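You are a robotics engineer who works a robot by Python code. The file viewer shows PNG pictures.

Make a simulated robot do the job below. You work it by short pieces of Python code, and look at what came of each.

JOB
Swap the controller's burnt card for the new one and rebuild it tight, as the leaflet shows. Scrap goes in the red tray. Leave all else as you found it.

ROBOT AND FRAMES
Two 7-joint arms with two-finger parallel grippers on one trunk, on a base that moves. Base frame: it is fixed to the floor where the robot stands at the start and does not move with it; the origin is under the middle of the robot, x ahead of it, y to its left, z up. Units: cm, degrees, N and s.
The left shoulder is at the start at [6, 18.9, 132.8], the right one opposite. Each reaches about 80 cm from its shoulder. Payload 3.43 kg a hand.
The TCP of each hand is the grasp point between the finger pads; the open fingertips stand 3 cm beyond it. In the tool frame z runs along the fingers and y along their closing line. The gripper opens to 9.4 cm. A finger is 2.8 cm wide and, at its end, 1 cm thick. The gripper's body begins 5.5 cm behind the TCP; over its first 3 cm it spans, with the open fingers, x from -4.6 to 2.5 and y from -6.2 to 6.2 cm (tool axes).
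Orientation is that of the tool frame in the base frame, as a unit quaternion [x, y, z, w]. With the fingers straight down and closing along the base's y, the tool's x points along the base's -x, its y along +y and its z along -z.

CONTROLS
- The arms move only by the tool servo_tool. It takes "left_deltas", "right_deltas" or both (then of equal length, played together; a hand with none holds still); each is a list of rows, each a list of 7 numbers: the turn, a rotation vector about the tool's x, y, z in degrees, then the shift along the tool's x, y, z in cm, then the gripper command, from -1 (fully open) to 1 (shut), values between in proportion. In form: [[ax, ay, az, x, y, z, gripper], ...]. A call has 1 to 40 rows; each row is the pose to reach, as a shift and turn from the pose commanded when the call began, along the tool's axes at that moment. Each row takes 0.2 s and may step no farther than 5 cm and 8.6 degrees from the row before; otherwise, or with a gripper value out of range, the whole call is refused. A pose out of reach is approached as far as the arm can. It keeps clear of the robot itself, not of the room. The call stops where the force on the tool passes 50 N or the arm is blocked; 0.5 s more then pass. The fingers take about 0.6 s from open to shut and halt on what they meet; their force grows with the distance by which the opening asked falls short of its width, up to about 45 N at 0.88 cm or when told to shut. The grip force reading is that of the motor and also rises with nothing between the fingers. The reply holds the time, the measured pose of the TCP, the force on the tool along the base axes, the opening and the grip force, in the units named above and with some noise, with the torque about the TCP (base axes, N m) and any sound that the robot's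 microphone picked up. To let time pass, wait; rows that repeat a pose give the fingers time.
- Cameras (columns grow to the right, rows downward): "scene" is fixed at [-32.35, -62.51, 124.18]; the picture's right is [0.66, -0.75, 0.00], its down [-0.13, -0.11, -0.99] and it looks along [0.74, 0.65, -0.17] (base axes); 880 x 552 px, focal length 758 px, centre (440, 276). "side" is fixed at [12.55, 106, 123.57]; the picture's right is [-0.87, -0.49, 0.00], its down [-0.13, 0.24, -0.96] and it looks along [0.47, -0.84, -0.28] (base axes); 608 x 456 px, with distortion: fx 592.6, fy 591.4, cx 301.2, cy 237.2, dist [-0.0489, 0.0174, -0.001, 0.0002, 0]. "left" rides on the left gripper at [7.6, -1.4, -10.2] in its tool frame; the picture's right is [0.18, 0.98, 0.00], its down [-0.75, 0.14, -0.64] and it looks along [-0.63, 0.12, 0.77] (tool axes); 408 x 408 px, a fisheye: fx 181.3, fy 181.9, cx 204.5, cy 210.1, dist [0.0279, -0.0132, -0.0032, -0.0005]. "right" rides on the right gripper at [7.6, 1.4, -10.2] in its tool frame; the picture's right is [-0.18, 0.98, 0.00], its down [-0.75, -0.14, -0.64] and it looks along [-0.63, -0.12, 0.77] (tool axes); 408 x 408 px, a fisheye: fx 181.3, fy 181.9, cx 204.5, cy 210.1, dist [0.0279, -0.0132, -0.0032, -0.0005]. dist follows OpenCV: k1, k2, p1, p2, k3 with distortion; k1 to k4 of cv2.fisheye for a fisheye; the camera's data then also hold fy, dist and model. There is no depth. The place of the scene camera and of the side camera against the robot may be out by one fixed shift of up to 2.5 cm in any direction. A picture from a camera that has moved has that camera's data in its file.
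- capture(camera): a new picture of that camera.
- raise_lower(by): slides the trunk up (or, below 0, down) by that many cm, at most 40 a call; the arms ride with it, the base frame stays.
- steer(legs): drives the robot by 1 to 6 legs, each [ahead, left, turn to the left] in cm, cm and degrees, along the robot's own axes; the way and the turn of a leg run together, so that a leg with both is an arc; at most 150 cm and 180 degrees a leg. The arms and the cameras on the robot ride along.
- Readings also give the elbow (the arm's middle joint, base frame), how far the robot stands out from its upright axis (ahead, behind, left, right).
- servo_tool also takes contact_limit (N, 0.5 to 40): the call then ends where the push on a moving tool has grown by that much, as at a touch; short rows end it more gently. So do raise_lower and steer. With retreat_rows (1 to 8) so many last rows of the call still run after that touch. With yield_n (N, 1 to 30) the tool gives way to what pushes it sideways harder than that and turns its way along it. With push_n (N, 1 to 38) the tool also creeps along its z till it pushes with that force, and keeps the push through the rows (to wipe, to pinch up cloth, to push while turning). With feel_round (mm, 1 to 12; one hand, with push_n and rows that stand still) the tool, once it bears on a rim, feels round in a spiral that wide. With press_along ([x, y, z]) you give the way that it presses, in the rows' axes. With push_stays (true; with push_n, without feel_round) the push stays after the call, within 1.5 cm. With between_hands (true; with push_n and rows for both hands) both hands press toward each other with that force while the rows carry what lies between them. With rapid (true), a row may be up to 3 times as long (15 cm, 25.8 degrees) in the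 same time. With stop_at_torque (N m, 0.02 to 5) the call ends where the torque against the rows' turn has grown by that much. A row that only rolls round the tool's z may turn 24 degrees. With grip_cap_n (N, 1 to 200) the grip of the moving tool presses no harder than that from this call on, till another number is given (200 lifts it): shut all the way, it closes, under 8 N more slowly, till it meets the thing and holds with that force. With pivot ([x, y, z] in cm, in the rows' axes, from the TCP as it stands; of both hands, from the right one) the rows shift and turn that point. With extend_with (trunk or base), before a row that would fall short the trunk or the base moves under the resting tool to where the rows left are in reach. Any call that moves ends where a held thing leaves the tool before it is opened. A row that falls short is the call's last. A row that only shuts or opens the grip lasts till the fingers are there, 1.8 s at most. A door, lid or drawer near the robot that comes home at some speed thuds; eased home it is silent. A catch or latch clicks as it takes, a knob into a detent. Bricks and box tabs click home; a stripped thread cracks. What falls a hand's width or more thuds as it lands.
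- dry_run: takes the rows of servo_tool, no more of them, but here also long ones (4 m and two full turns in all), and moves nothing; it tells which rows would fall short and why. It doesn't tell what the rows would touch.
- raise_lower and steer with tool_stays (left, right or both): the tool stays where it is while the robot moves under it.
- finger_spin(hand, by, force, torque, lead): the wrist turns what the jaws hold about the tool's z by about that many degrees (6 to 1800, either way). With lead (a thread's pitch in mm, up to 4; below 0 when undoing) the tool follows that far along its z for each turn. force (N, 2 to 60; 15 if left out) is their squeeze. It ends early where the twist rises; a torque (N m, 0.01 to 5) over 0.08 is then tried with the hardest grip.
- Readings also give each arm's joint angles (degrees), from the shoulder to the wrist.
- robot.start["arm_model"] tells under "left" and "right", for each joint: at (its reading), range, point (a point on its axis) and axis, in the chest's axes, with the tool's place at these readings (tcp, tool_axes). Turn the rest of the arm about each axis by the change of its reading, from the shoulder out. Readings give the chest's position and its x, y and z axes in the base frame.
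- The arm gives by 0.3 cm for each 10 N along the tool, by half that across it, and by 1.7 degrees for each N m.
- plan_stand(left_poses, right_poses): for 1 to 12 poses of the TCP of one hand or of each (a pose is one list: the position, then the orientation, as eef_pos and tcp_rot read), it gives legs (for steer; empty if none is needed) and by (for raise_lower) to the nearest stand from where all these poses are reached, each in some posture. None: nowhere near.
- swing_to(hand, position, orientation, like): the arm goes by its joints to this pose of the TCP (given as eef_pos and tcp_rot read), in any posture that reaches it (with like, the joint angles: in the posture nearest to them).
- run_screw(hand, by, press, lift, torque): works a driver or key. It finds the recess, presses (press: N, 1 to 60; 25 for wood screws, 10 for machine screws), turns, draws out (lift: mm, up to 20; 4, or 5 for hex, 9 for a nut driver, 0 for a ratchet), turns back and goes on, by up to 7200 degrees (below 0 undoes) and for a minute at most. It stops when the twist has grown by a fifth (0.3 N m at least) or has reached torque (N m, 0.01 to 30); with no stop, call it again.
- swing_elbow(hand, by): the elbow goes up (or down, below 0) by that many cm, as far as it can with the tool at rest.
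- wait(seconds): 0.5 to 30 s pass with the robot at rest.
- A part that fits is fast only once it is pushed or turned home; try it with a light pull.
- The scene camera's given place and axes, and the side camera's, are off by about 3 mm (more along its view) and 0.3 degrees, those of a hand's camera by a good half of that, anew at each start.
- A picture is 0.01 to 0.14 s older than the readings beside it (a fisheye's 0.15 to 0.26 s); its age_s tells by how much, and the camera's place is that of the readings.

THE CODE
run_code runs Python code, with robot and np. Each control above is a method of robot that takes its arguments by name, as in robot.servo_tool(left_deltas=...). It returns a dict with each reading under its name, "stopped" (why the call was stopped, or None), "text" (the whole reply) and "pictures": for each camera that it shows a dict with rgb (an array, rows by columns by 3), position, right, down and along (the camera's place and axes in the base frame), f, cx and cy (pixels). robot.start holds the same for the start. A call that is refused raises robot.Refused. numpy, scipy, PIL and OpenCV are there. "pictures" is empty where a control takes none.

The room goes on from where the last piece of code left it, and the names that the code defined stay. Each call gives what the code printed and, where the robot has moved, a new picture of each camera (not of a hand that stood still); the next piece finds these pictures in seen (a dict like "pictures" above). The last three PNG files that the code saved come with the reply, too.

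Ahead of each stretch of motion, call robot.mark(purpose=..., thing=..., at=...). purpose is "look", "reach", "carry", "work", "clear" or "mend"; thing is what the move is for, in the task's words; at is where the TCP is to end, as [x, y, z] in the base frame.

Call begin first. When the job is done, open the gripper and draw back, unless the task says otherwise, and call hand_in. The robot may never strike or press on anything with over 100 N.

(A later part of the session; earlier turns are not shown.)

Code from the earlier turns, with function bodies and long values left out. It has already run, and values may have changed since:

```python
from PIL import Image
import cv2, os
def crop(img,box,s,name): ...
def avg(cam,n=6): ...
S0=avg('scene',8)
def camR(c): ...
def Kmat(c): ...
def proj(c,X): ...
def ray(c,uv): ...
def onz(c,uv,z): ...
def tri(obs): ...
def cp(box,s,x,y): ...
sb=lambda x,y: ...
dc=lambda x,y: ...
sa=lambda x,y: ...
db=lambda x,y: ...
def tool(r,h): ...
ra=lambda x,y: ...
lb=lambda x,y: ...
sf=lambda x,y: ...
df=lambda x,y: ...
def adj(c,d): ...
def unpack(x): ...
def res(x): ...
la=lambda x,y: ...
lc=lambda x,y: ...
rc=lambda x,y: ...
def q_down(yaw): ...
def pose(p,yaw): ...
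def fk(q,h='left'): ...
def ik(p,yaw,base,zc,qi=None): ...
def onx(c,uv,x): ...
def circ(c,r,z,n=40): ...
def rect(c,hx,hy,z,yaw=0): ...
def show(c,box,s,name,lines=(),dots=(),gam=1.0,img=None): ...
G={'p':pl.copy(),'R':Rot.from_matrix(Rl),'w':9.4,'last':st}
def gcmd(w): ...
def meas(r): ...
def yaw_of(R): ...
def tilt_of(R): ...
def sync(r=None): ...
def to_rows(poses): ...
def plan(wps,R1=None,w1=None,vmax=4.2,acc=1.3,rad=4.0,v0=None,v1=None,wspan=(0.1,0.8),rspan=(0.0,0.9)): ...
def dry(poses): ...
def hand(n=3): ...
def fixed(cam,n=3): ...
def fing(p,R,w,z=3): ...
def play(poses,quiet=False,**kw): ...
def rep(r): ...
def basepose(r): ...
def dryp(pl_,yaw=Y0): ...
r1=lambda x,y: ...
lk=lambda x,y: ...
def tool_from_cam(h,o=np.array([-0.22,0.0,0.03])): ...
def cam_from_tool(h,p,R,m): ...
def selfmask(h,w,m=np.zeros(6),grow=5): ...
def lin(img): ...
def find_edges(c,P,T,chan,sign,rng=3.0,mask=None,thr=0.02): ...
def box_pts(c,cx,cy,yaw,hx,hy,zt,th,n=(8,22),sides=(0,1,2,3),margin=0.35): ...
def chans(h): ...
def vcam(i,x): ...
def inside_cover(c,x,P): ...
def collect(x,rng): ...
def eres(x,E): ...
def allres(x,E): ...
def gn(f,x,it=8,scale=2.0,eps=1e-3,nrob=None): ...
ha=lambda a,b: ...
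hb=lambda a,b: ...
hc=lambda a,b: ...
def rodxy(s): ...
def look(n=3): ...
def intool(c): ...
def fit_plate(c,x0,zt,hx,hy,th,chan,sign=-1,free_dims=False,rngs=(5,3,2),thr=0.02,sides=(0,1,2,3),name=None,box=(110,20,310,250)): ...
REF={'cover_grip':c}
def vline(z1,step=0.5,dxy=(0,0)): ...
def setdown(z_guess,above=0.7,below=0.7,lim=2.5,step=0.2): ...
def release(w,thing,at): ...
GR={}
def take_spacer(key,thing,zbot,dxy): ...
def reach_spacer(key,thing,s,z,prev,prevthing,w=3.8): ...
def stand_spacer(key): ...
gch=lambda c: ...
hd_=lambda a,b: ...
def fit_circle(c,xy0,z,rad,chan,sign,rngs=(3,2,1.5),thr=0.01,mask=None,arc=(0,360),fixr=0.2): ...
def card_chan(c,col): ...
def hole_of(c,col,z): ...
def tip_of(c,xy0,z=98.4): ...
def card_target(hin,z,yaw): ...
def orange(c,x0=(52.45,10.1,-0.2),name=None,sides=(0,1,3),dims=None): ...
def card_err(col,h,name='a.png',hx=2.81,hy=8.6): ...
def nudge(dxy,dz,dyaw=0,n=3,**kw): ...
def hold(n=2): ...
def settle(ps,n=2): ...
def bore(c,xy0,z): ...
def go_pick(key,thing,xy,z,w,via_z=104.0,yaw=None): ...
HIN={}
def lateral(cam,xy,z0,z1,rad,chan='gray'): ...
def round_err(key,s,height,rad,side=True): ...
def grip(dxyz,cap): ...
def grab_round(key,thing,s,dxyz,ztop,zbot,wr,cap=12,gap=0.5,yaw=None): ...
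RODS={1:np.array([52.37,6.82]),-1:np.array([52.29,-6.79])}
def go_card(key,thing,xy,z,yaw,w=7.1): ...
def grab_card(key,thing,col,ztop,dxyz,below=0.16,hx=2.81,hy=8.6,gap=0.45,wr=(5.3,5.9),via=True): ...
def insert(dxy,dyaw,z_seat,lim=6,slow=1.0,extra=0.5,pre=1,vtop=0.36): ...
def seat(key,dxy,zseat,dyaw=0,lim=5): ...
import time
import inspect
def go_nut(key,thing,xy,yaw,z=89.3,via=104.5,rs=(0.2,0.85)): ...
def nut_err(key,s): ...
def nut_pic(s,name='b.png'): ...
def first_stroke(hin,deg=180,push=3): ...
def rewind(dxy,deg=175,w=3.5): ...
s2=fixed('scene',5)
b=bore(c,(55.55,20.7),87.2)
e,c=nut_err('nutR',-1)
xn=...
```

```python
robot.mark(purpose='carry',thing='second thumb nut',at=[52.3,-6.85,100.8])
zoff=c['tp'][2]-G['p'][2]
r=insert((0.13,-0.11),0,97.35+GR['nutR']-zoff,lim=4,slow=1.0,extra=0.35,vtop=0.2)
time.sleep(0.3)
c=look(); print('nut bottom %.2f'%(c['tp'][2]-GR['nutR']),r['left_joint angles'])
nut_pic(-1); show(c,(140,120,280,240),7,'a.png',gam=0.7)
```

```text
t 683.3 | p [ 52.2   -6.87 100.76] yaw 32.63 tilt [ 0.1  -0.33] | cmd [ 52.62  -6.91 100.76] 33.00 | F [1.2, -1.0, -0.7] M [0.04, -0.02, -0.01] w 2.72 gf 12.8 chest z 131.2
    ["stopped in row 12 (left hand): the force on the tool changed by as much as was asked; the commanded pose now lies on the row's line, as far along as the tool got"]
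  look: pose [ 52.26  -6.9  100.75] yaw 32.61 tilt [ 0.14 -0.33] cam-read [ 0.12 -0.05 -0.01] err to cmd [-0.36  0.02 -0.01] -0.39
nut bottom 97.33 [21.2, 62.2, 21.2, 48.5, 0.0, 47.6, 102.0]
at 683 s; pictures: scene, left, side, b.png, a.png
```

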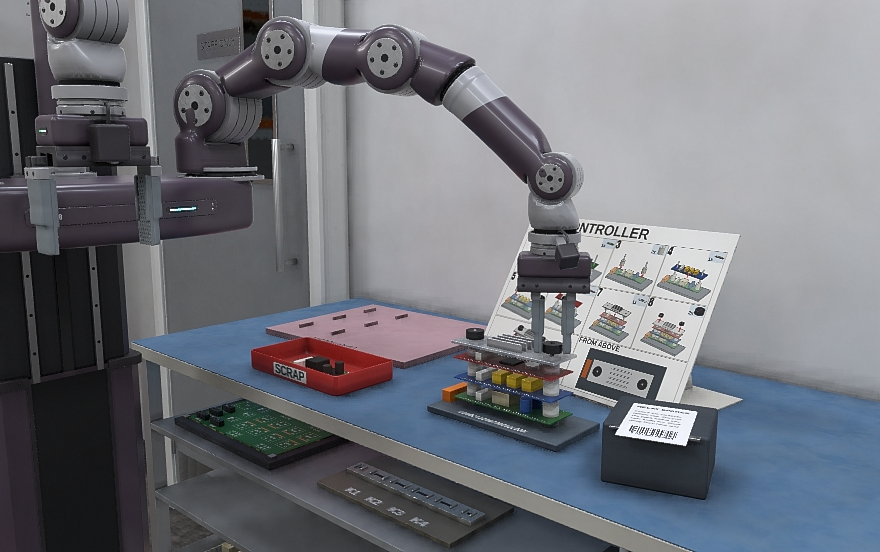

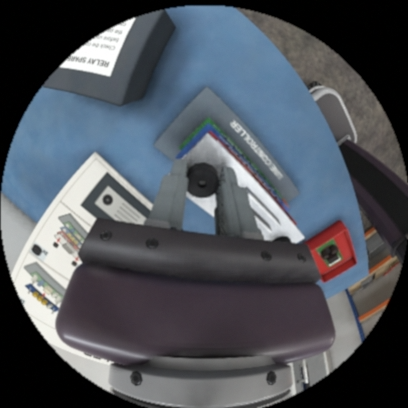

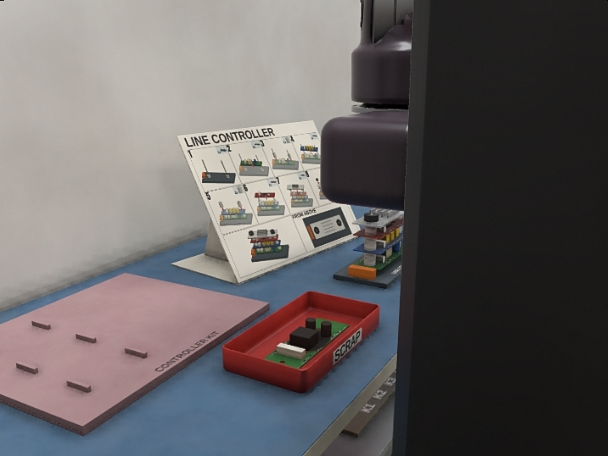

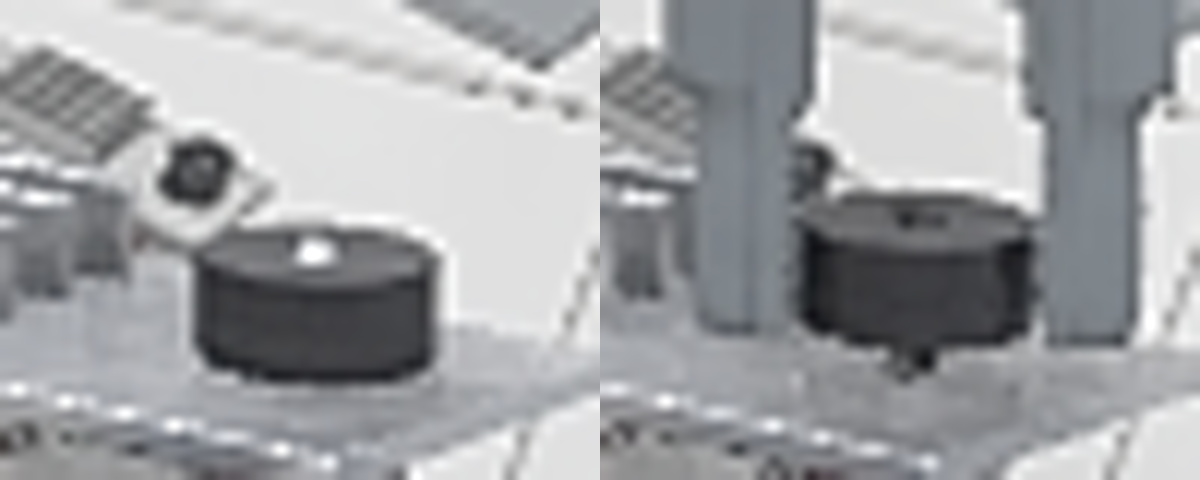

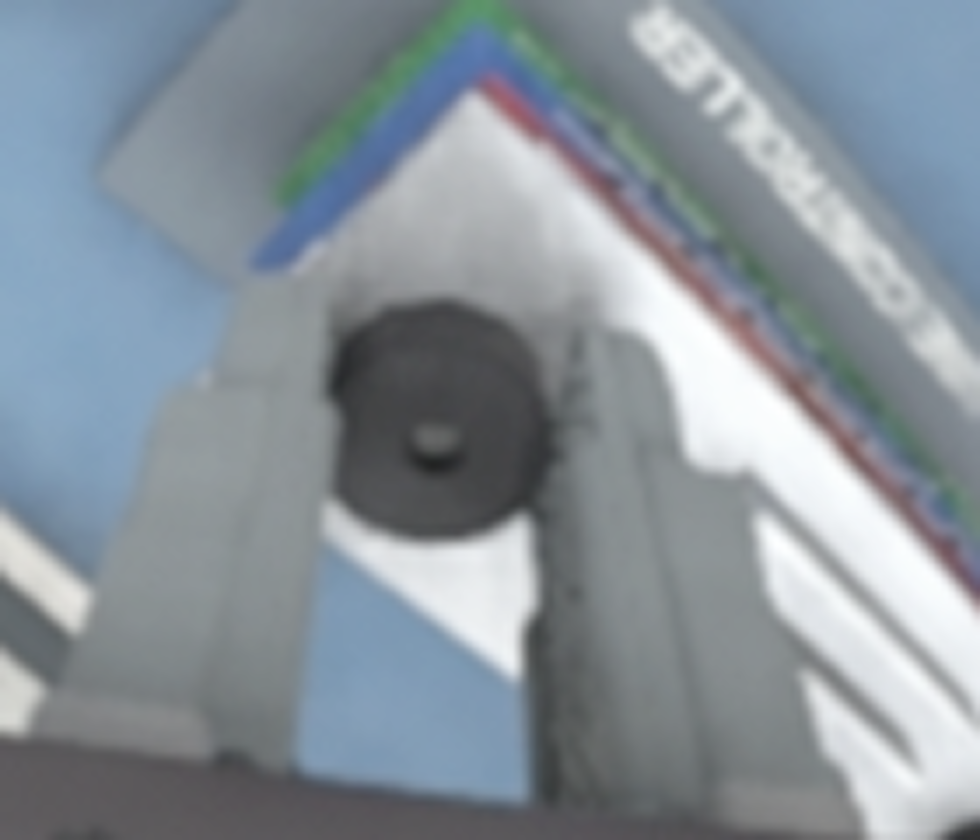

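```python
robot.mark(purpose='work',thing='second thumb nut',at=[52.28,-6.88,100.3])
r=first_stroke((-0.02,0.0),175)
assert not r['stopped'], r['stopped']
F=np.array(r['left_ft_force']); dxy=np.clip(F[:2]*0.015,-0.05,0.05)
r=rewind(dxy,w=3.6)
r=robot.finger_spin(hand='left',by=1800,force=15,torque=0.25,lead=1.0); sync(r); G['w']=r['left_grip_width']; rep(r); print(r['stopped'],r['left_joint angles'])
time.sleep(0.3); c=look(); nut_pic(-1); show(c,(140,120,280,240),7,'a.png',gam=0.7)
```

```text
every row is in reach
t 688.5 | p [ 52.28  -6.78 100.68] yaw -142.33 tilt [-0.25 -0.33] | cmd [ 52.28  -6.78 100.68] -142.33 | F [0.5, 0.0, 3.0] M [-0.02, -0.03, 0.03] w 2.72 gf 12.4 chest z 131.15
t 691.4 | p [ 52.15  -6.81 100.65] yaw 32.77 tilt [1.   0.65] | cmd [ 52.29  -6.78 100.68] 32.67 | F [0.0, -0.7, -0.8] M [-0.01, -0.03, 0.02] w 3.63 gf 0.1 chest z 131.17
t 751.9 | p [ 52.3   -6.69 100.29] yaw 141.72 tilt [ 0. -0.] | cmd [ 52.3   -6.69 100.29] 141.72 | F [0.1, -0.9, -0.5] M [-0.01, 0.01, 0.0] w 4.25 gf 0.1 chest z 131.17
    ['fingers rolled: 1150.0', 'strokes: 7']
None [21.3, 64.8, 17.1, 50.5, -0.2, 47.5, -148.8]
  look: pose [ 52.33  -6.79 100.32] yaw 141.74 tilt [0.04 0.06] cam-read [ 0.05 -0.19  0.07] err to cmd [ 0.03 -0.1   0.03] 0.02
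at 752 s; pictures: scene, left, side, b.png, a.png
```

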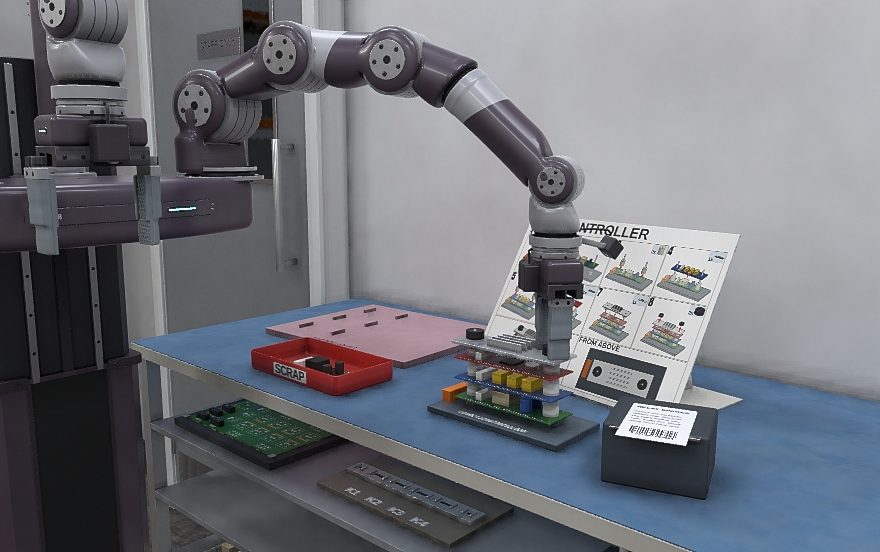

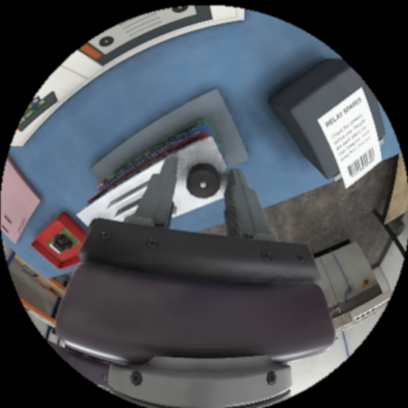

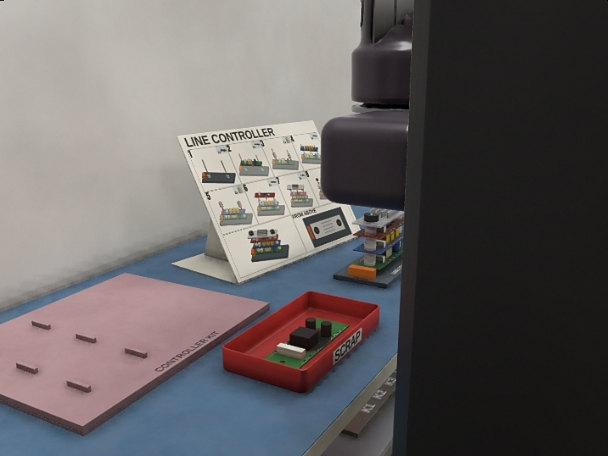

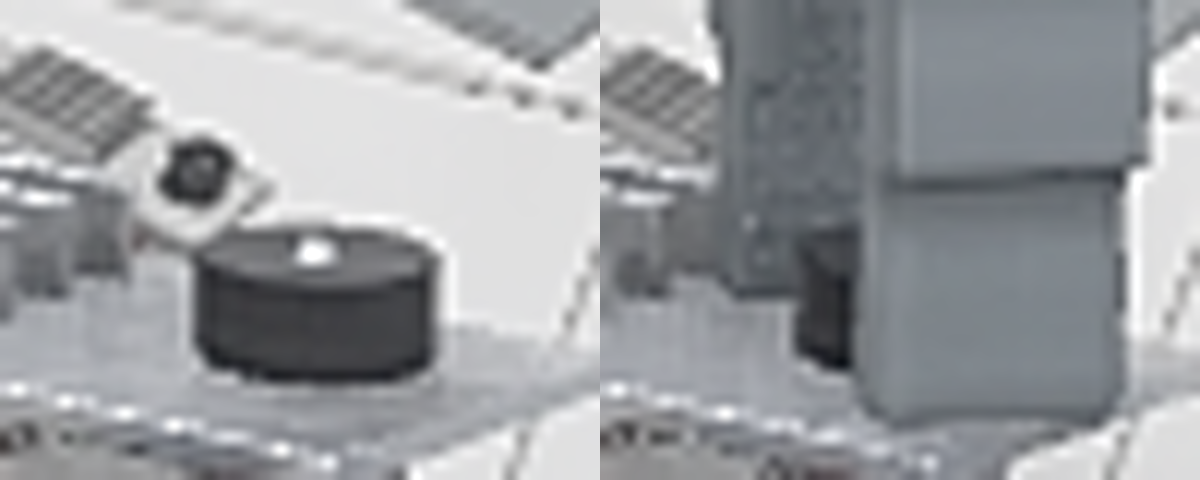

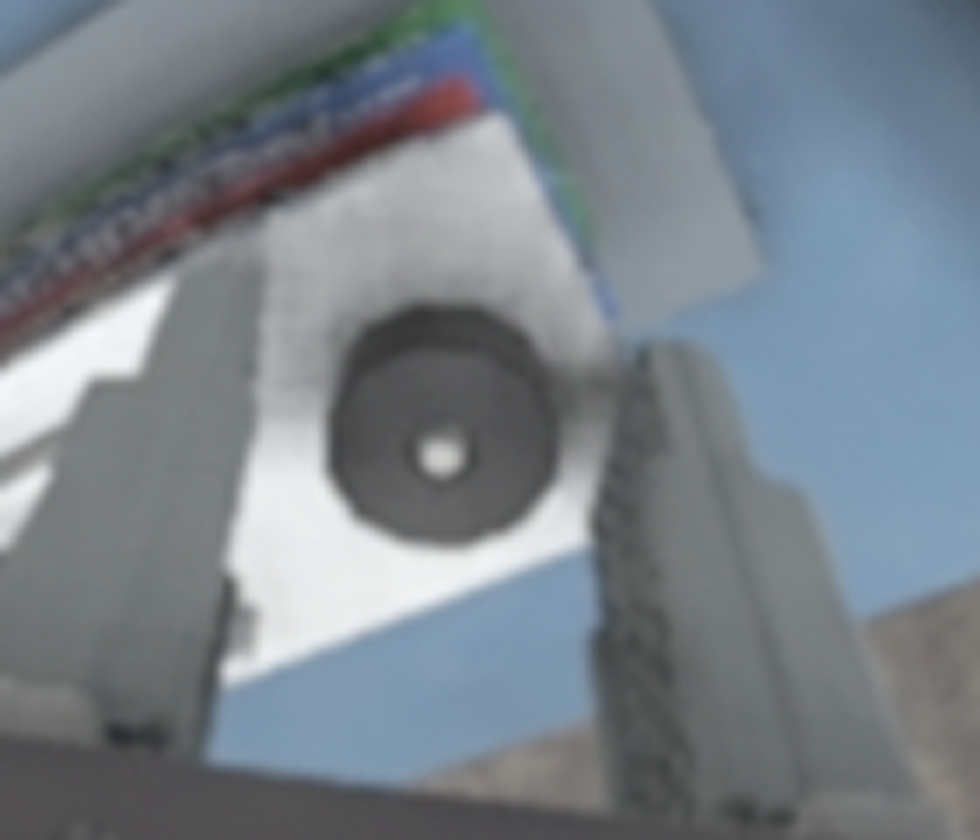

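```python
robot.mark(purpose='work',thing='second thumb nut',at=[52.3,-6.8,100.25])
r=robot.finger_spin(hand='left',by=540,force=15,torque=0.25,lead=1.0); sync(r); G['w']=r['left_grip_width']; rep(r); print(r['stopped'],r['left_joint angles'])
time.sleep(0.3); c=look(); nut_pic(-1); show(c,(140,120,280,240),7,'a.png',gam=0.7)
```

```text
t 774.5 | p [ 52.21  -7.05 100.19] yaw -172.55 tilt [-0.24  0.1 ] | cmd [ 52.21  -7.05 100.19] -172.55 | F [0.5, -0.7, -0.8] M [-0.03, 0.01, -0.02] w 4.0 gf 0.0 chest z 131.17
    ['fingers rolled: 140.0', 'strokes: 3', 'stopped: the twist at the wrist rose to the torque asked for']
the twist at the wrist rose to the torque asked for [21.3, 65.4, 16.7, 50.0, 0.3, 48.0, -103.5]
  look: pose [ 52.26  -6.96 100.21] yaw -172.60 tilt [-0.23  0.12] cam-read [0.09 0.17 0.04] err to cmd [0.05 0.09 0.02] -0.05
at 775 s; pictures: scene, left, side, b.png, a.png
```

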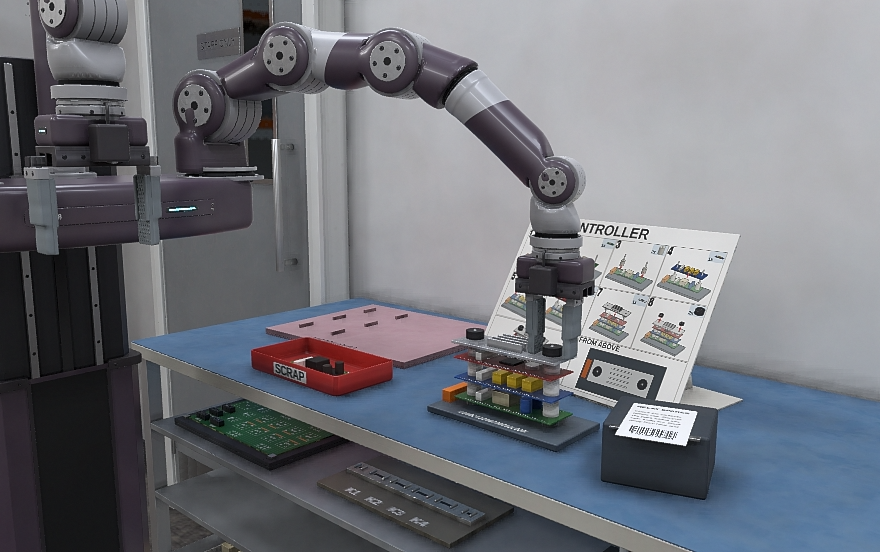

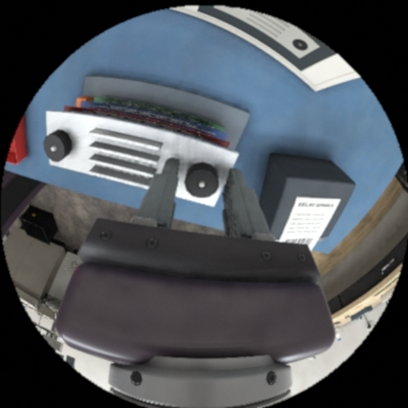

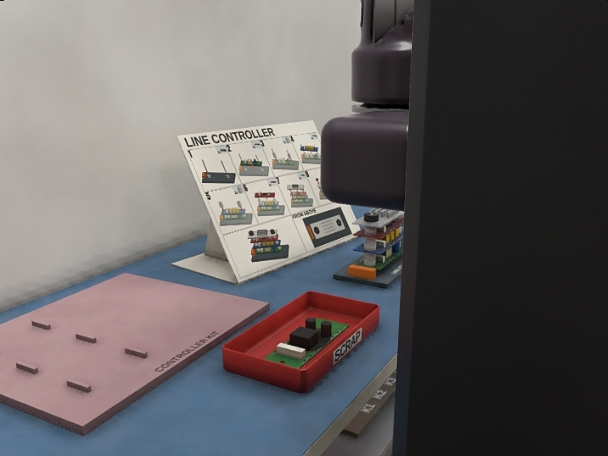

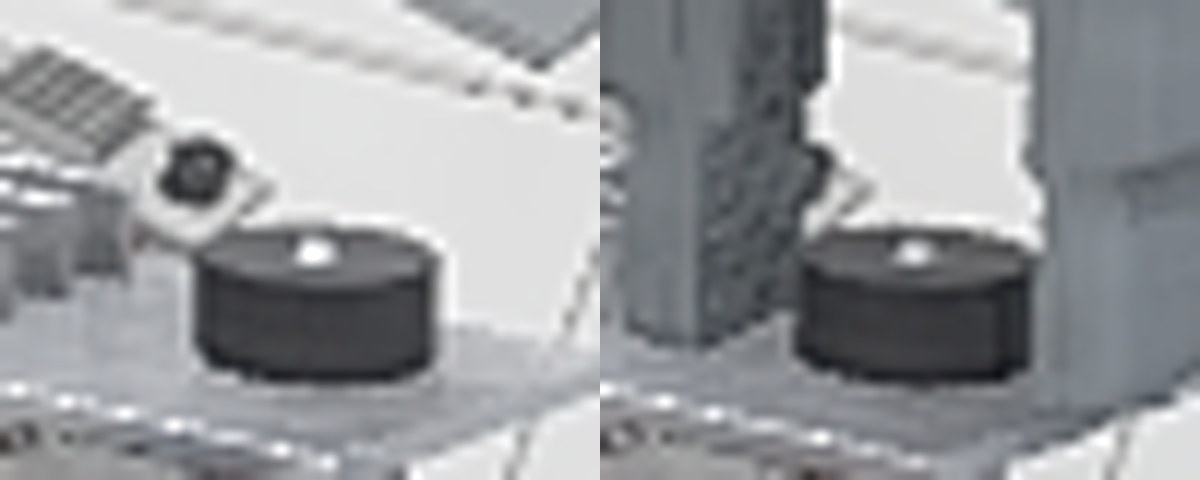

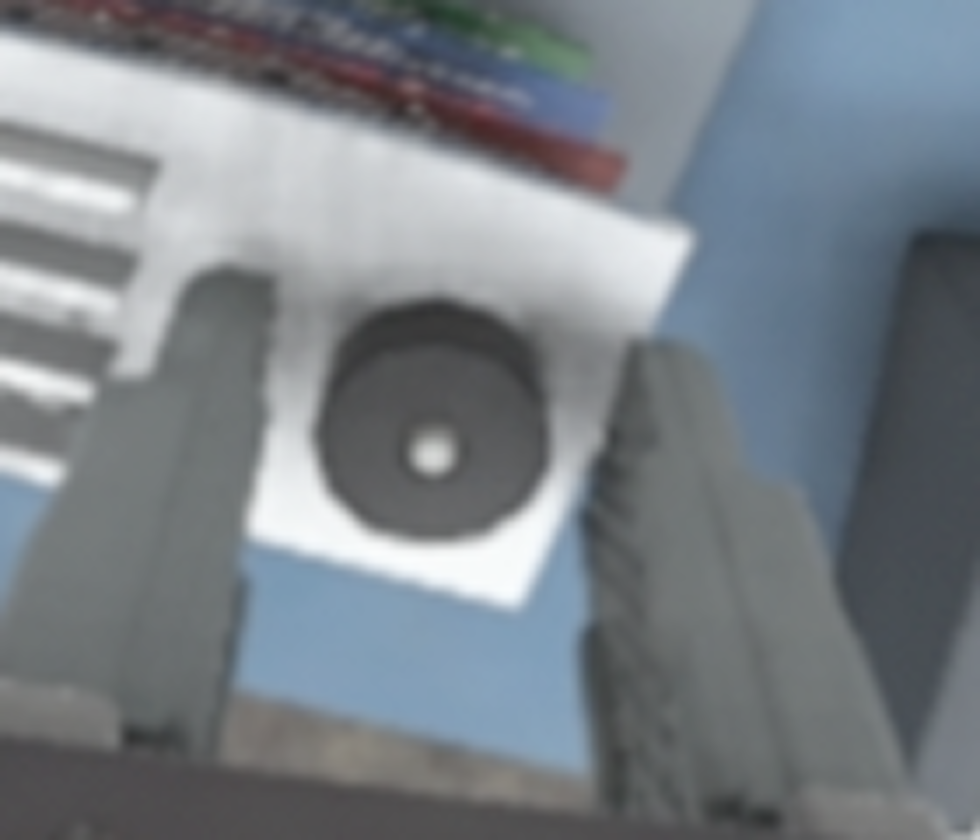

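```python
p0=G['p'].copy(); t=np.array([43.0,6.0,117.0])
robot.mark(purpose='clear',thing='controller',at=list(map(float,t)))
ps=plan([[p0[0],p0[1],108.0],t],G['R'],9.4,rad=[5],acc=1.1,v0=(1.5,0.8),wspan=(0.4,0.9))
rr=dry(ps); assert 'every row' in rr['text']
r=play(ps); time.sleep(0.4)
s2=fixed('scene',5); a=S0['rgb'] if isinstance(S0,dict) else S0
box=(420,315,610,460)
Image.fromarray(np.hstack([cv2.resize(x[box[1]:box[3],box[0]:box[2]],None,fx=4,fy=4,interpolation=cv2.INTER_CUBIC) for x in (a,s2['rgb'])])).save('a.png')
box=(130,200,780,520)
Image.fromarray(np.vstack([cv2.resize(x[box[1]:box[3],box[0]:box[2]],None,fx=1.6,fy=1.6,interpolation=cv2.INTER_CUBIC) for x in (a,s2['rgb'])])).save('b.png')
show(s2,(480,205,750,415),4,'c.png')
```

```text
every row is in reach
t 777.2 | p [ 42.94   6.25 116.88] yaw -172.55 tilt [ 0.01 -0.23] | cmd [ 43.   6. 117.] -172.55 | F [-0.6, -1.1, -0.3] M [-0.01, 0.01, -0.01] w 9.39 gf 0.2 chest z 131.12
at 777 s; pictures: scene, left, side, a.png, b.png, c.png
```

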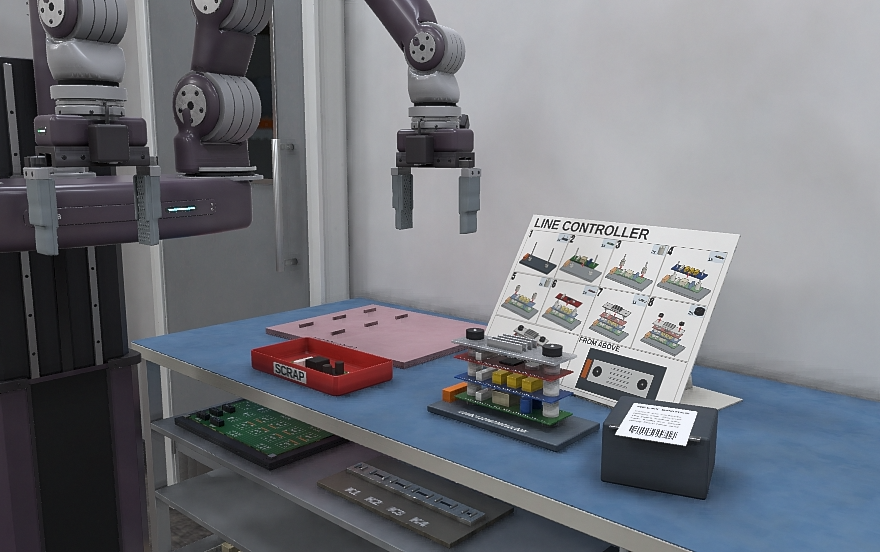

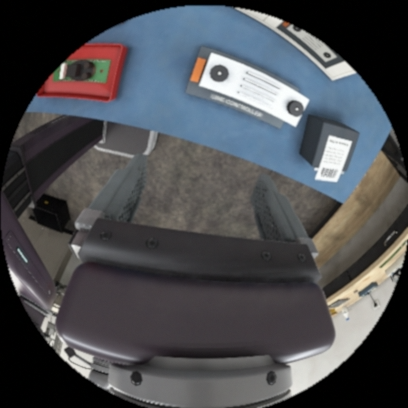

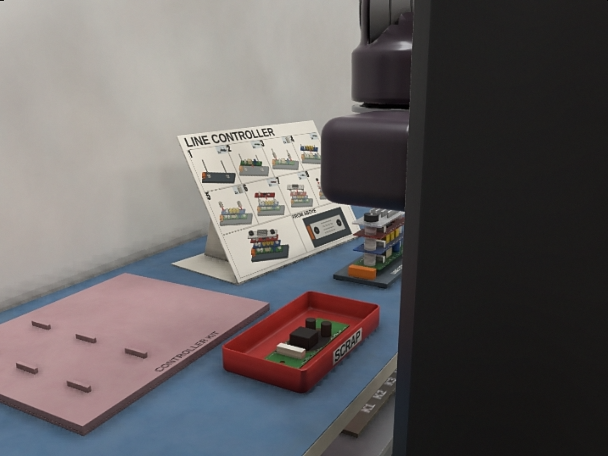

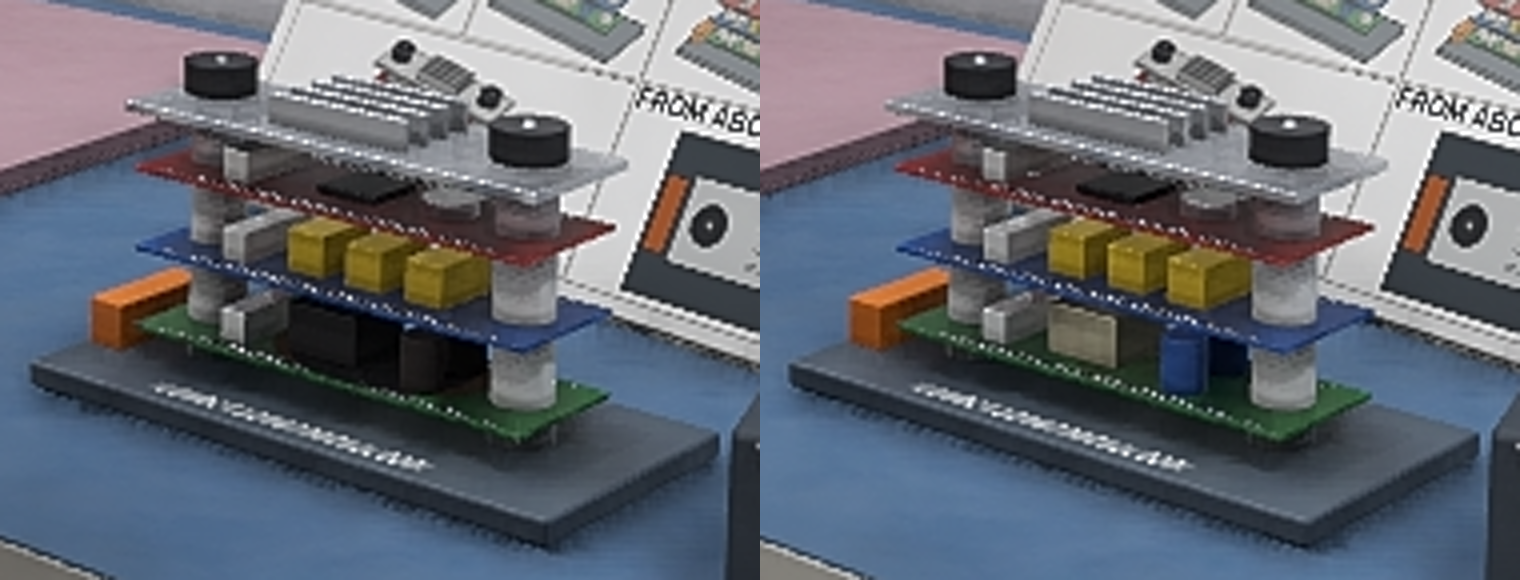

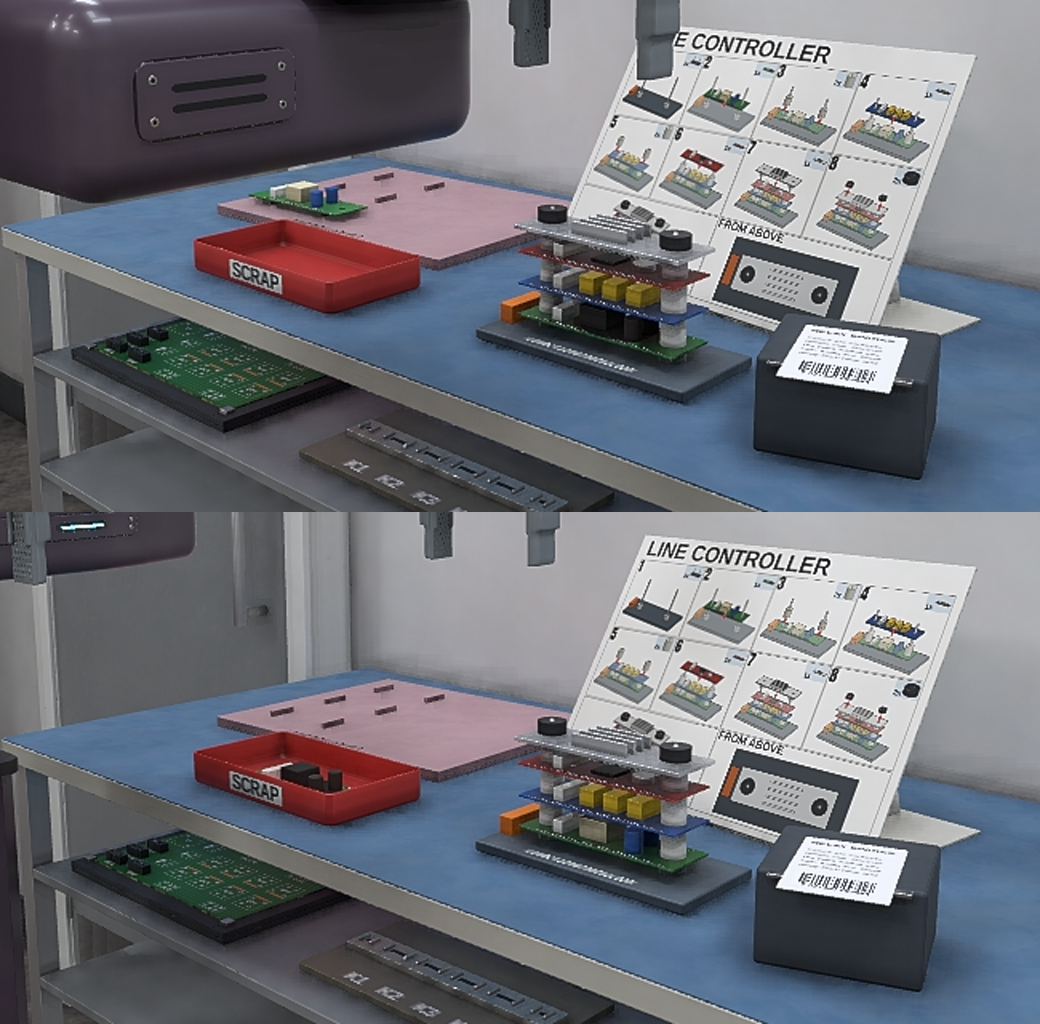

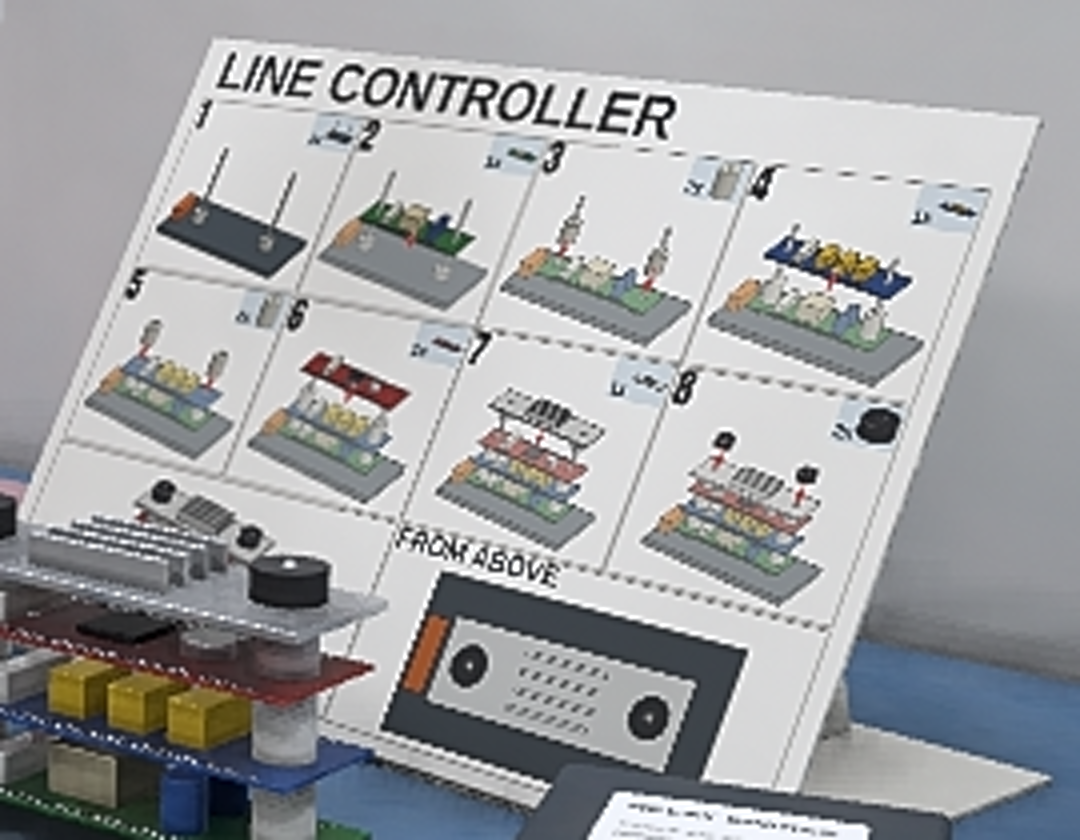

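Request:
hand_in()

```text
Handed in.
```

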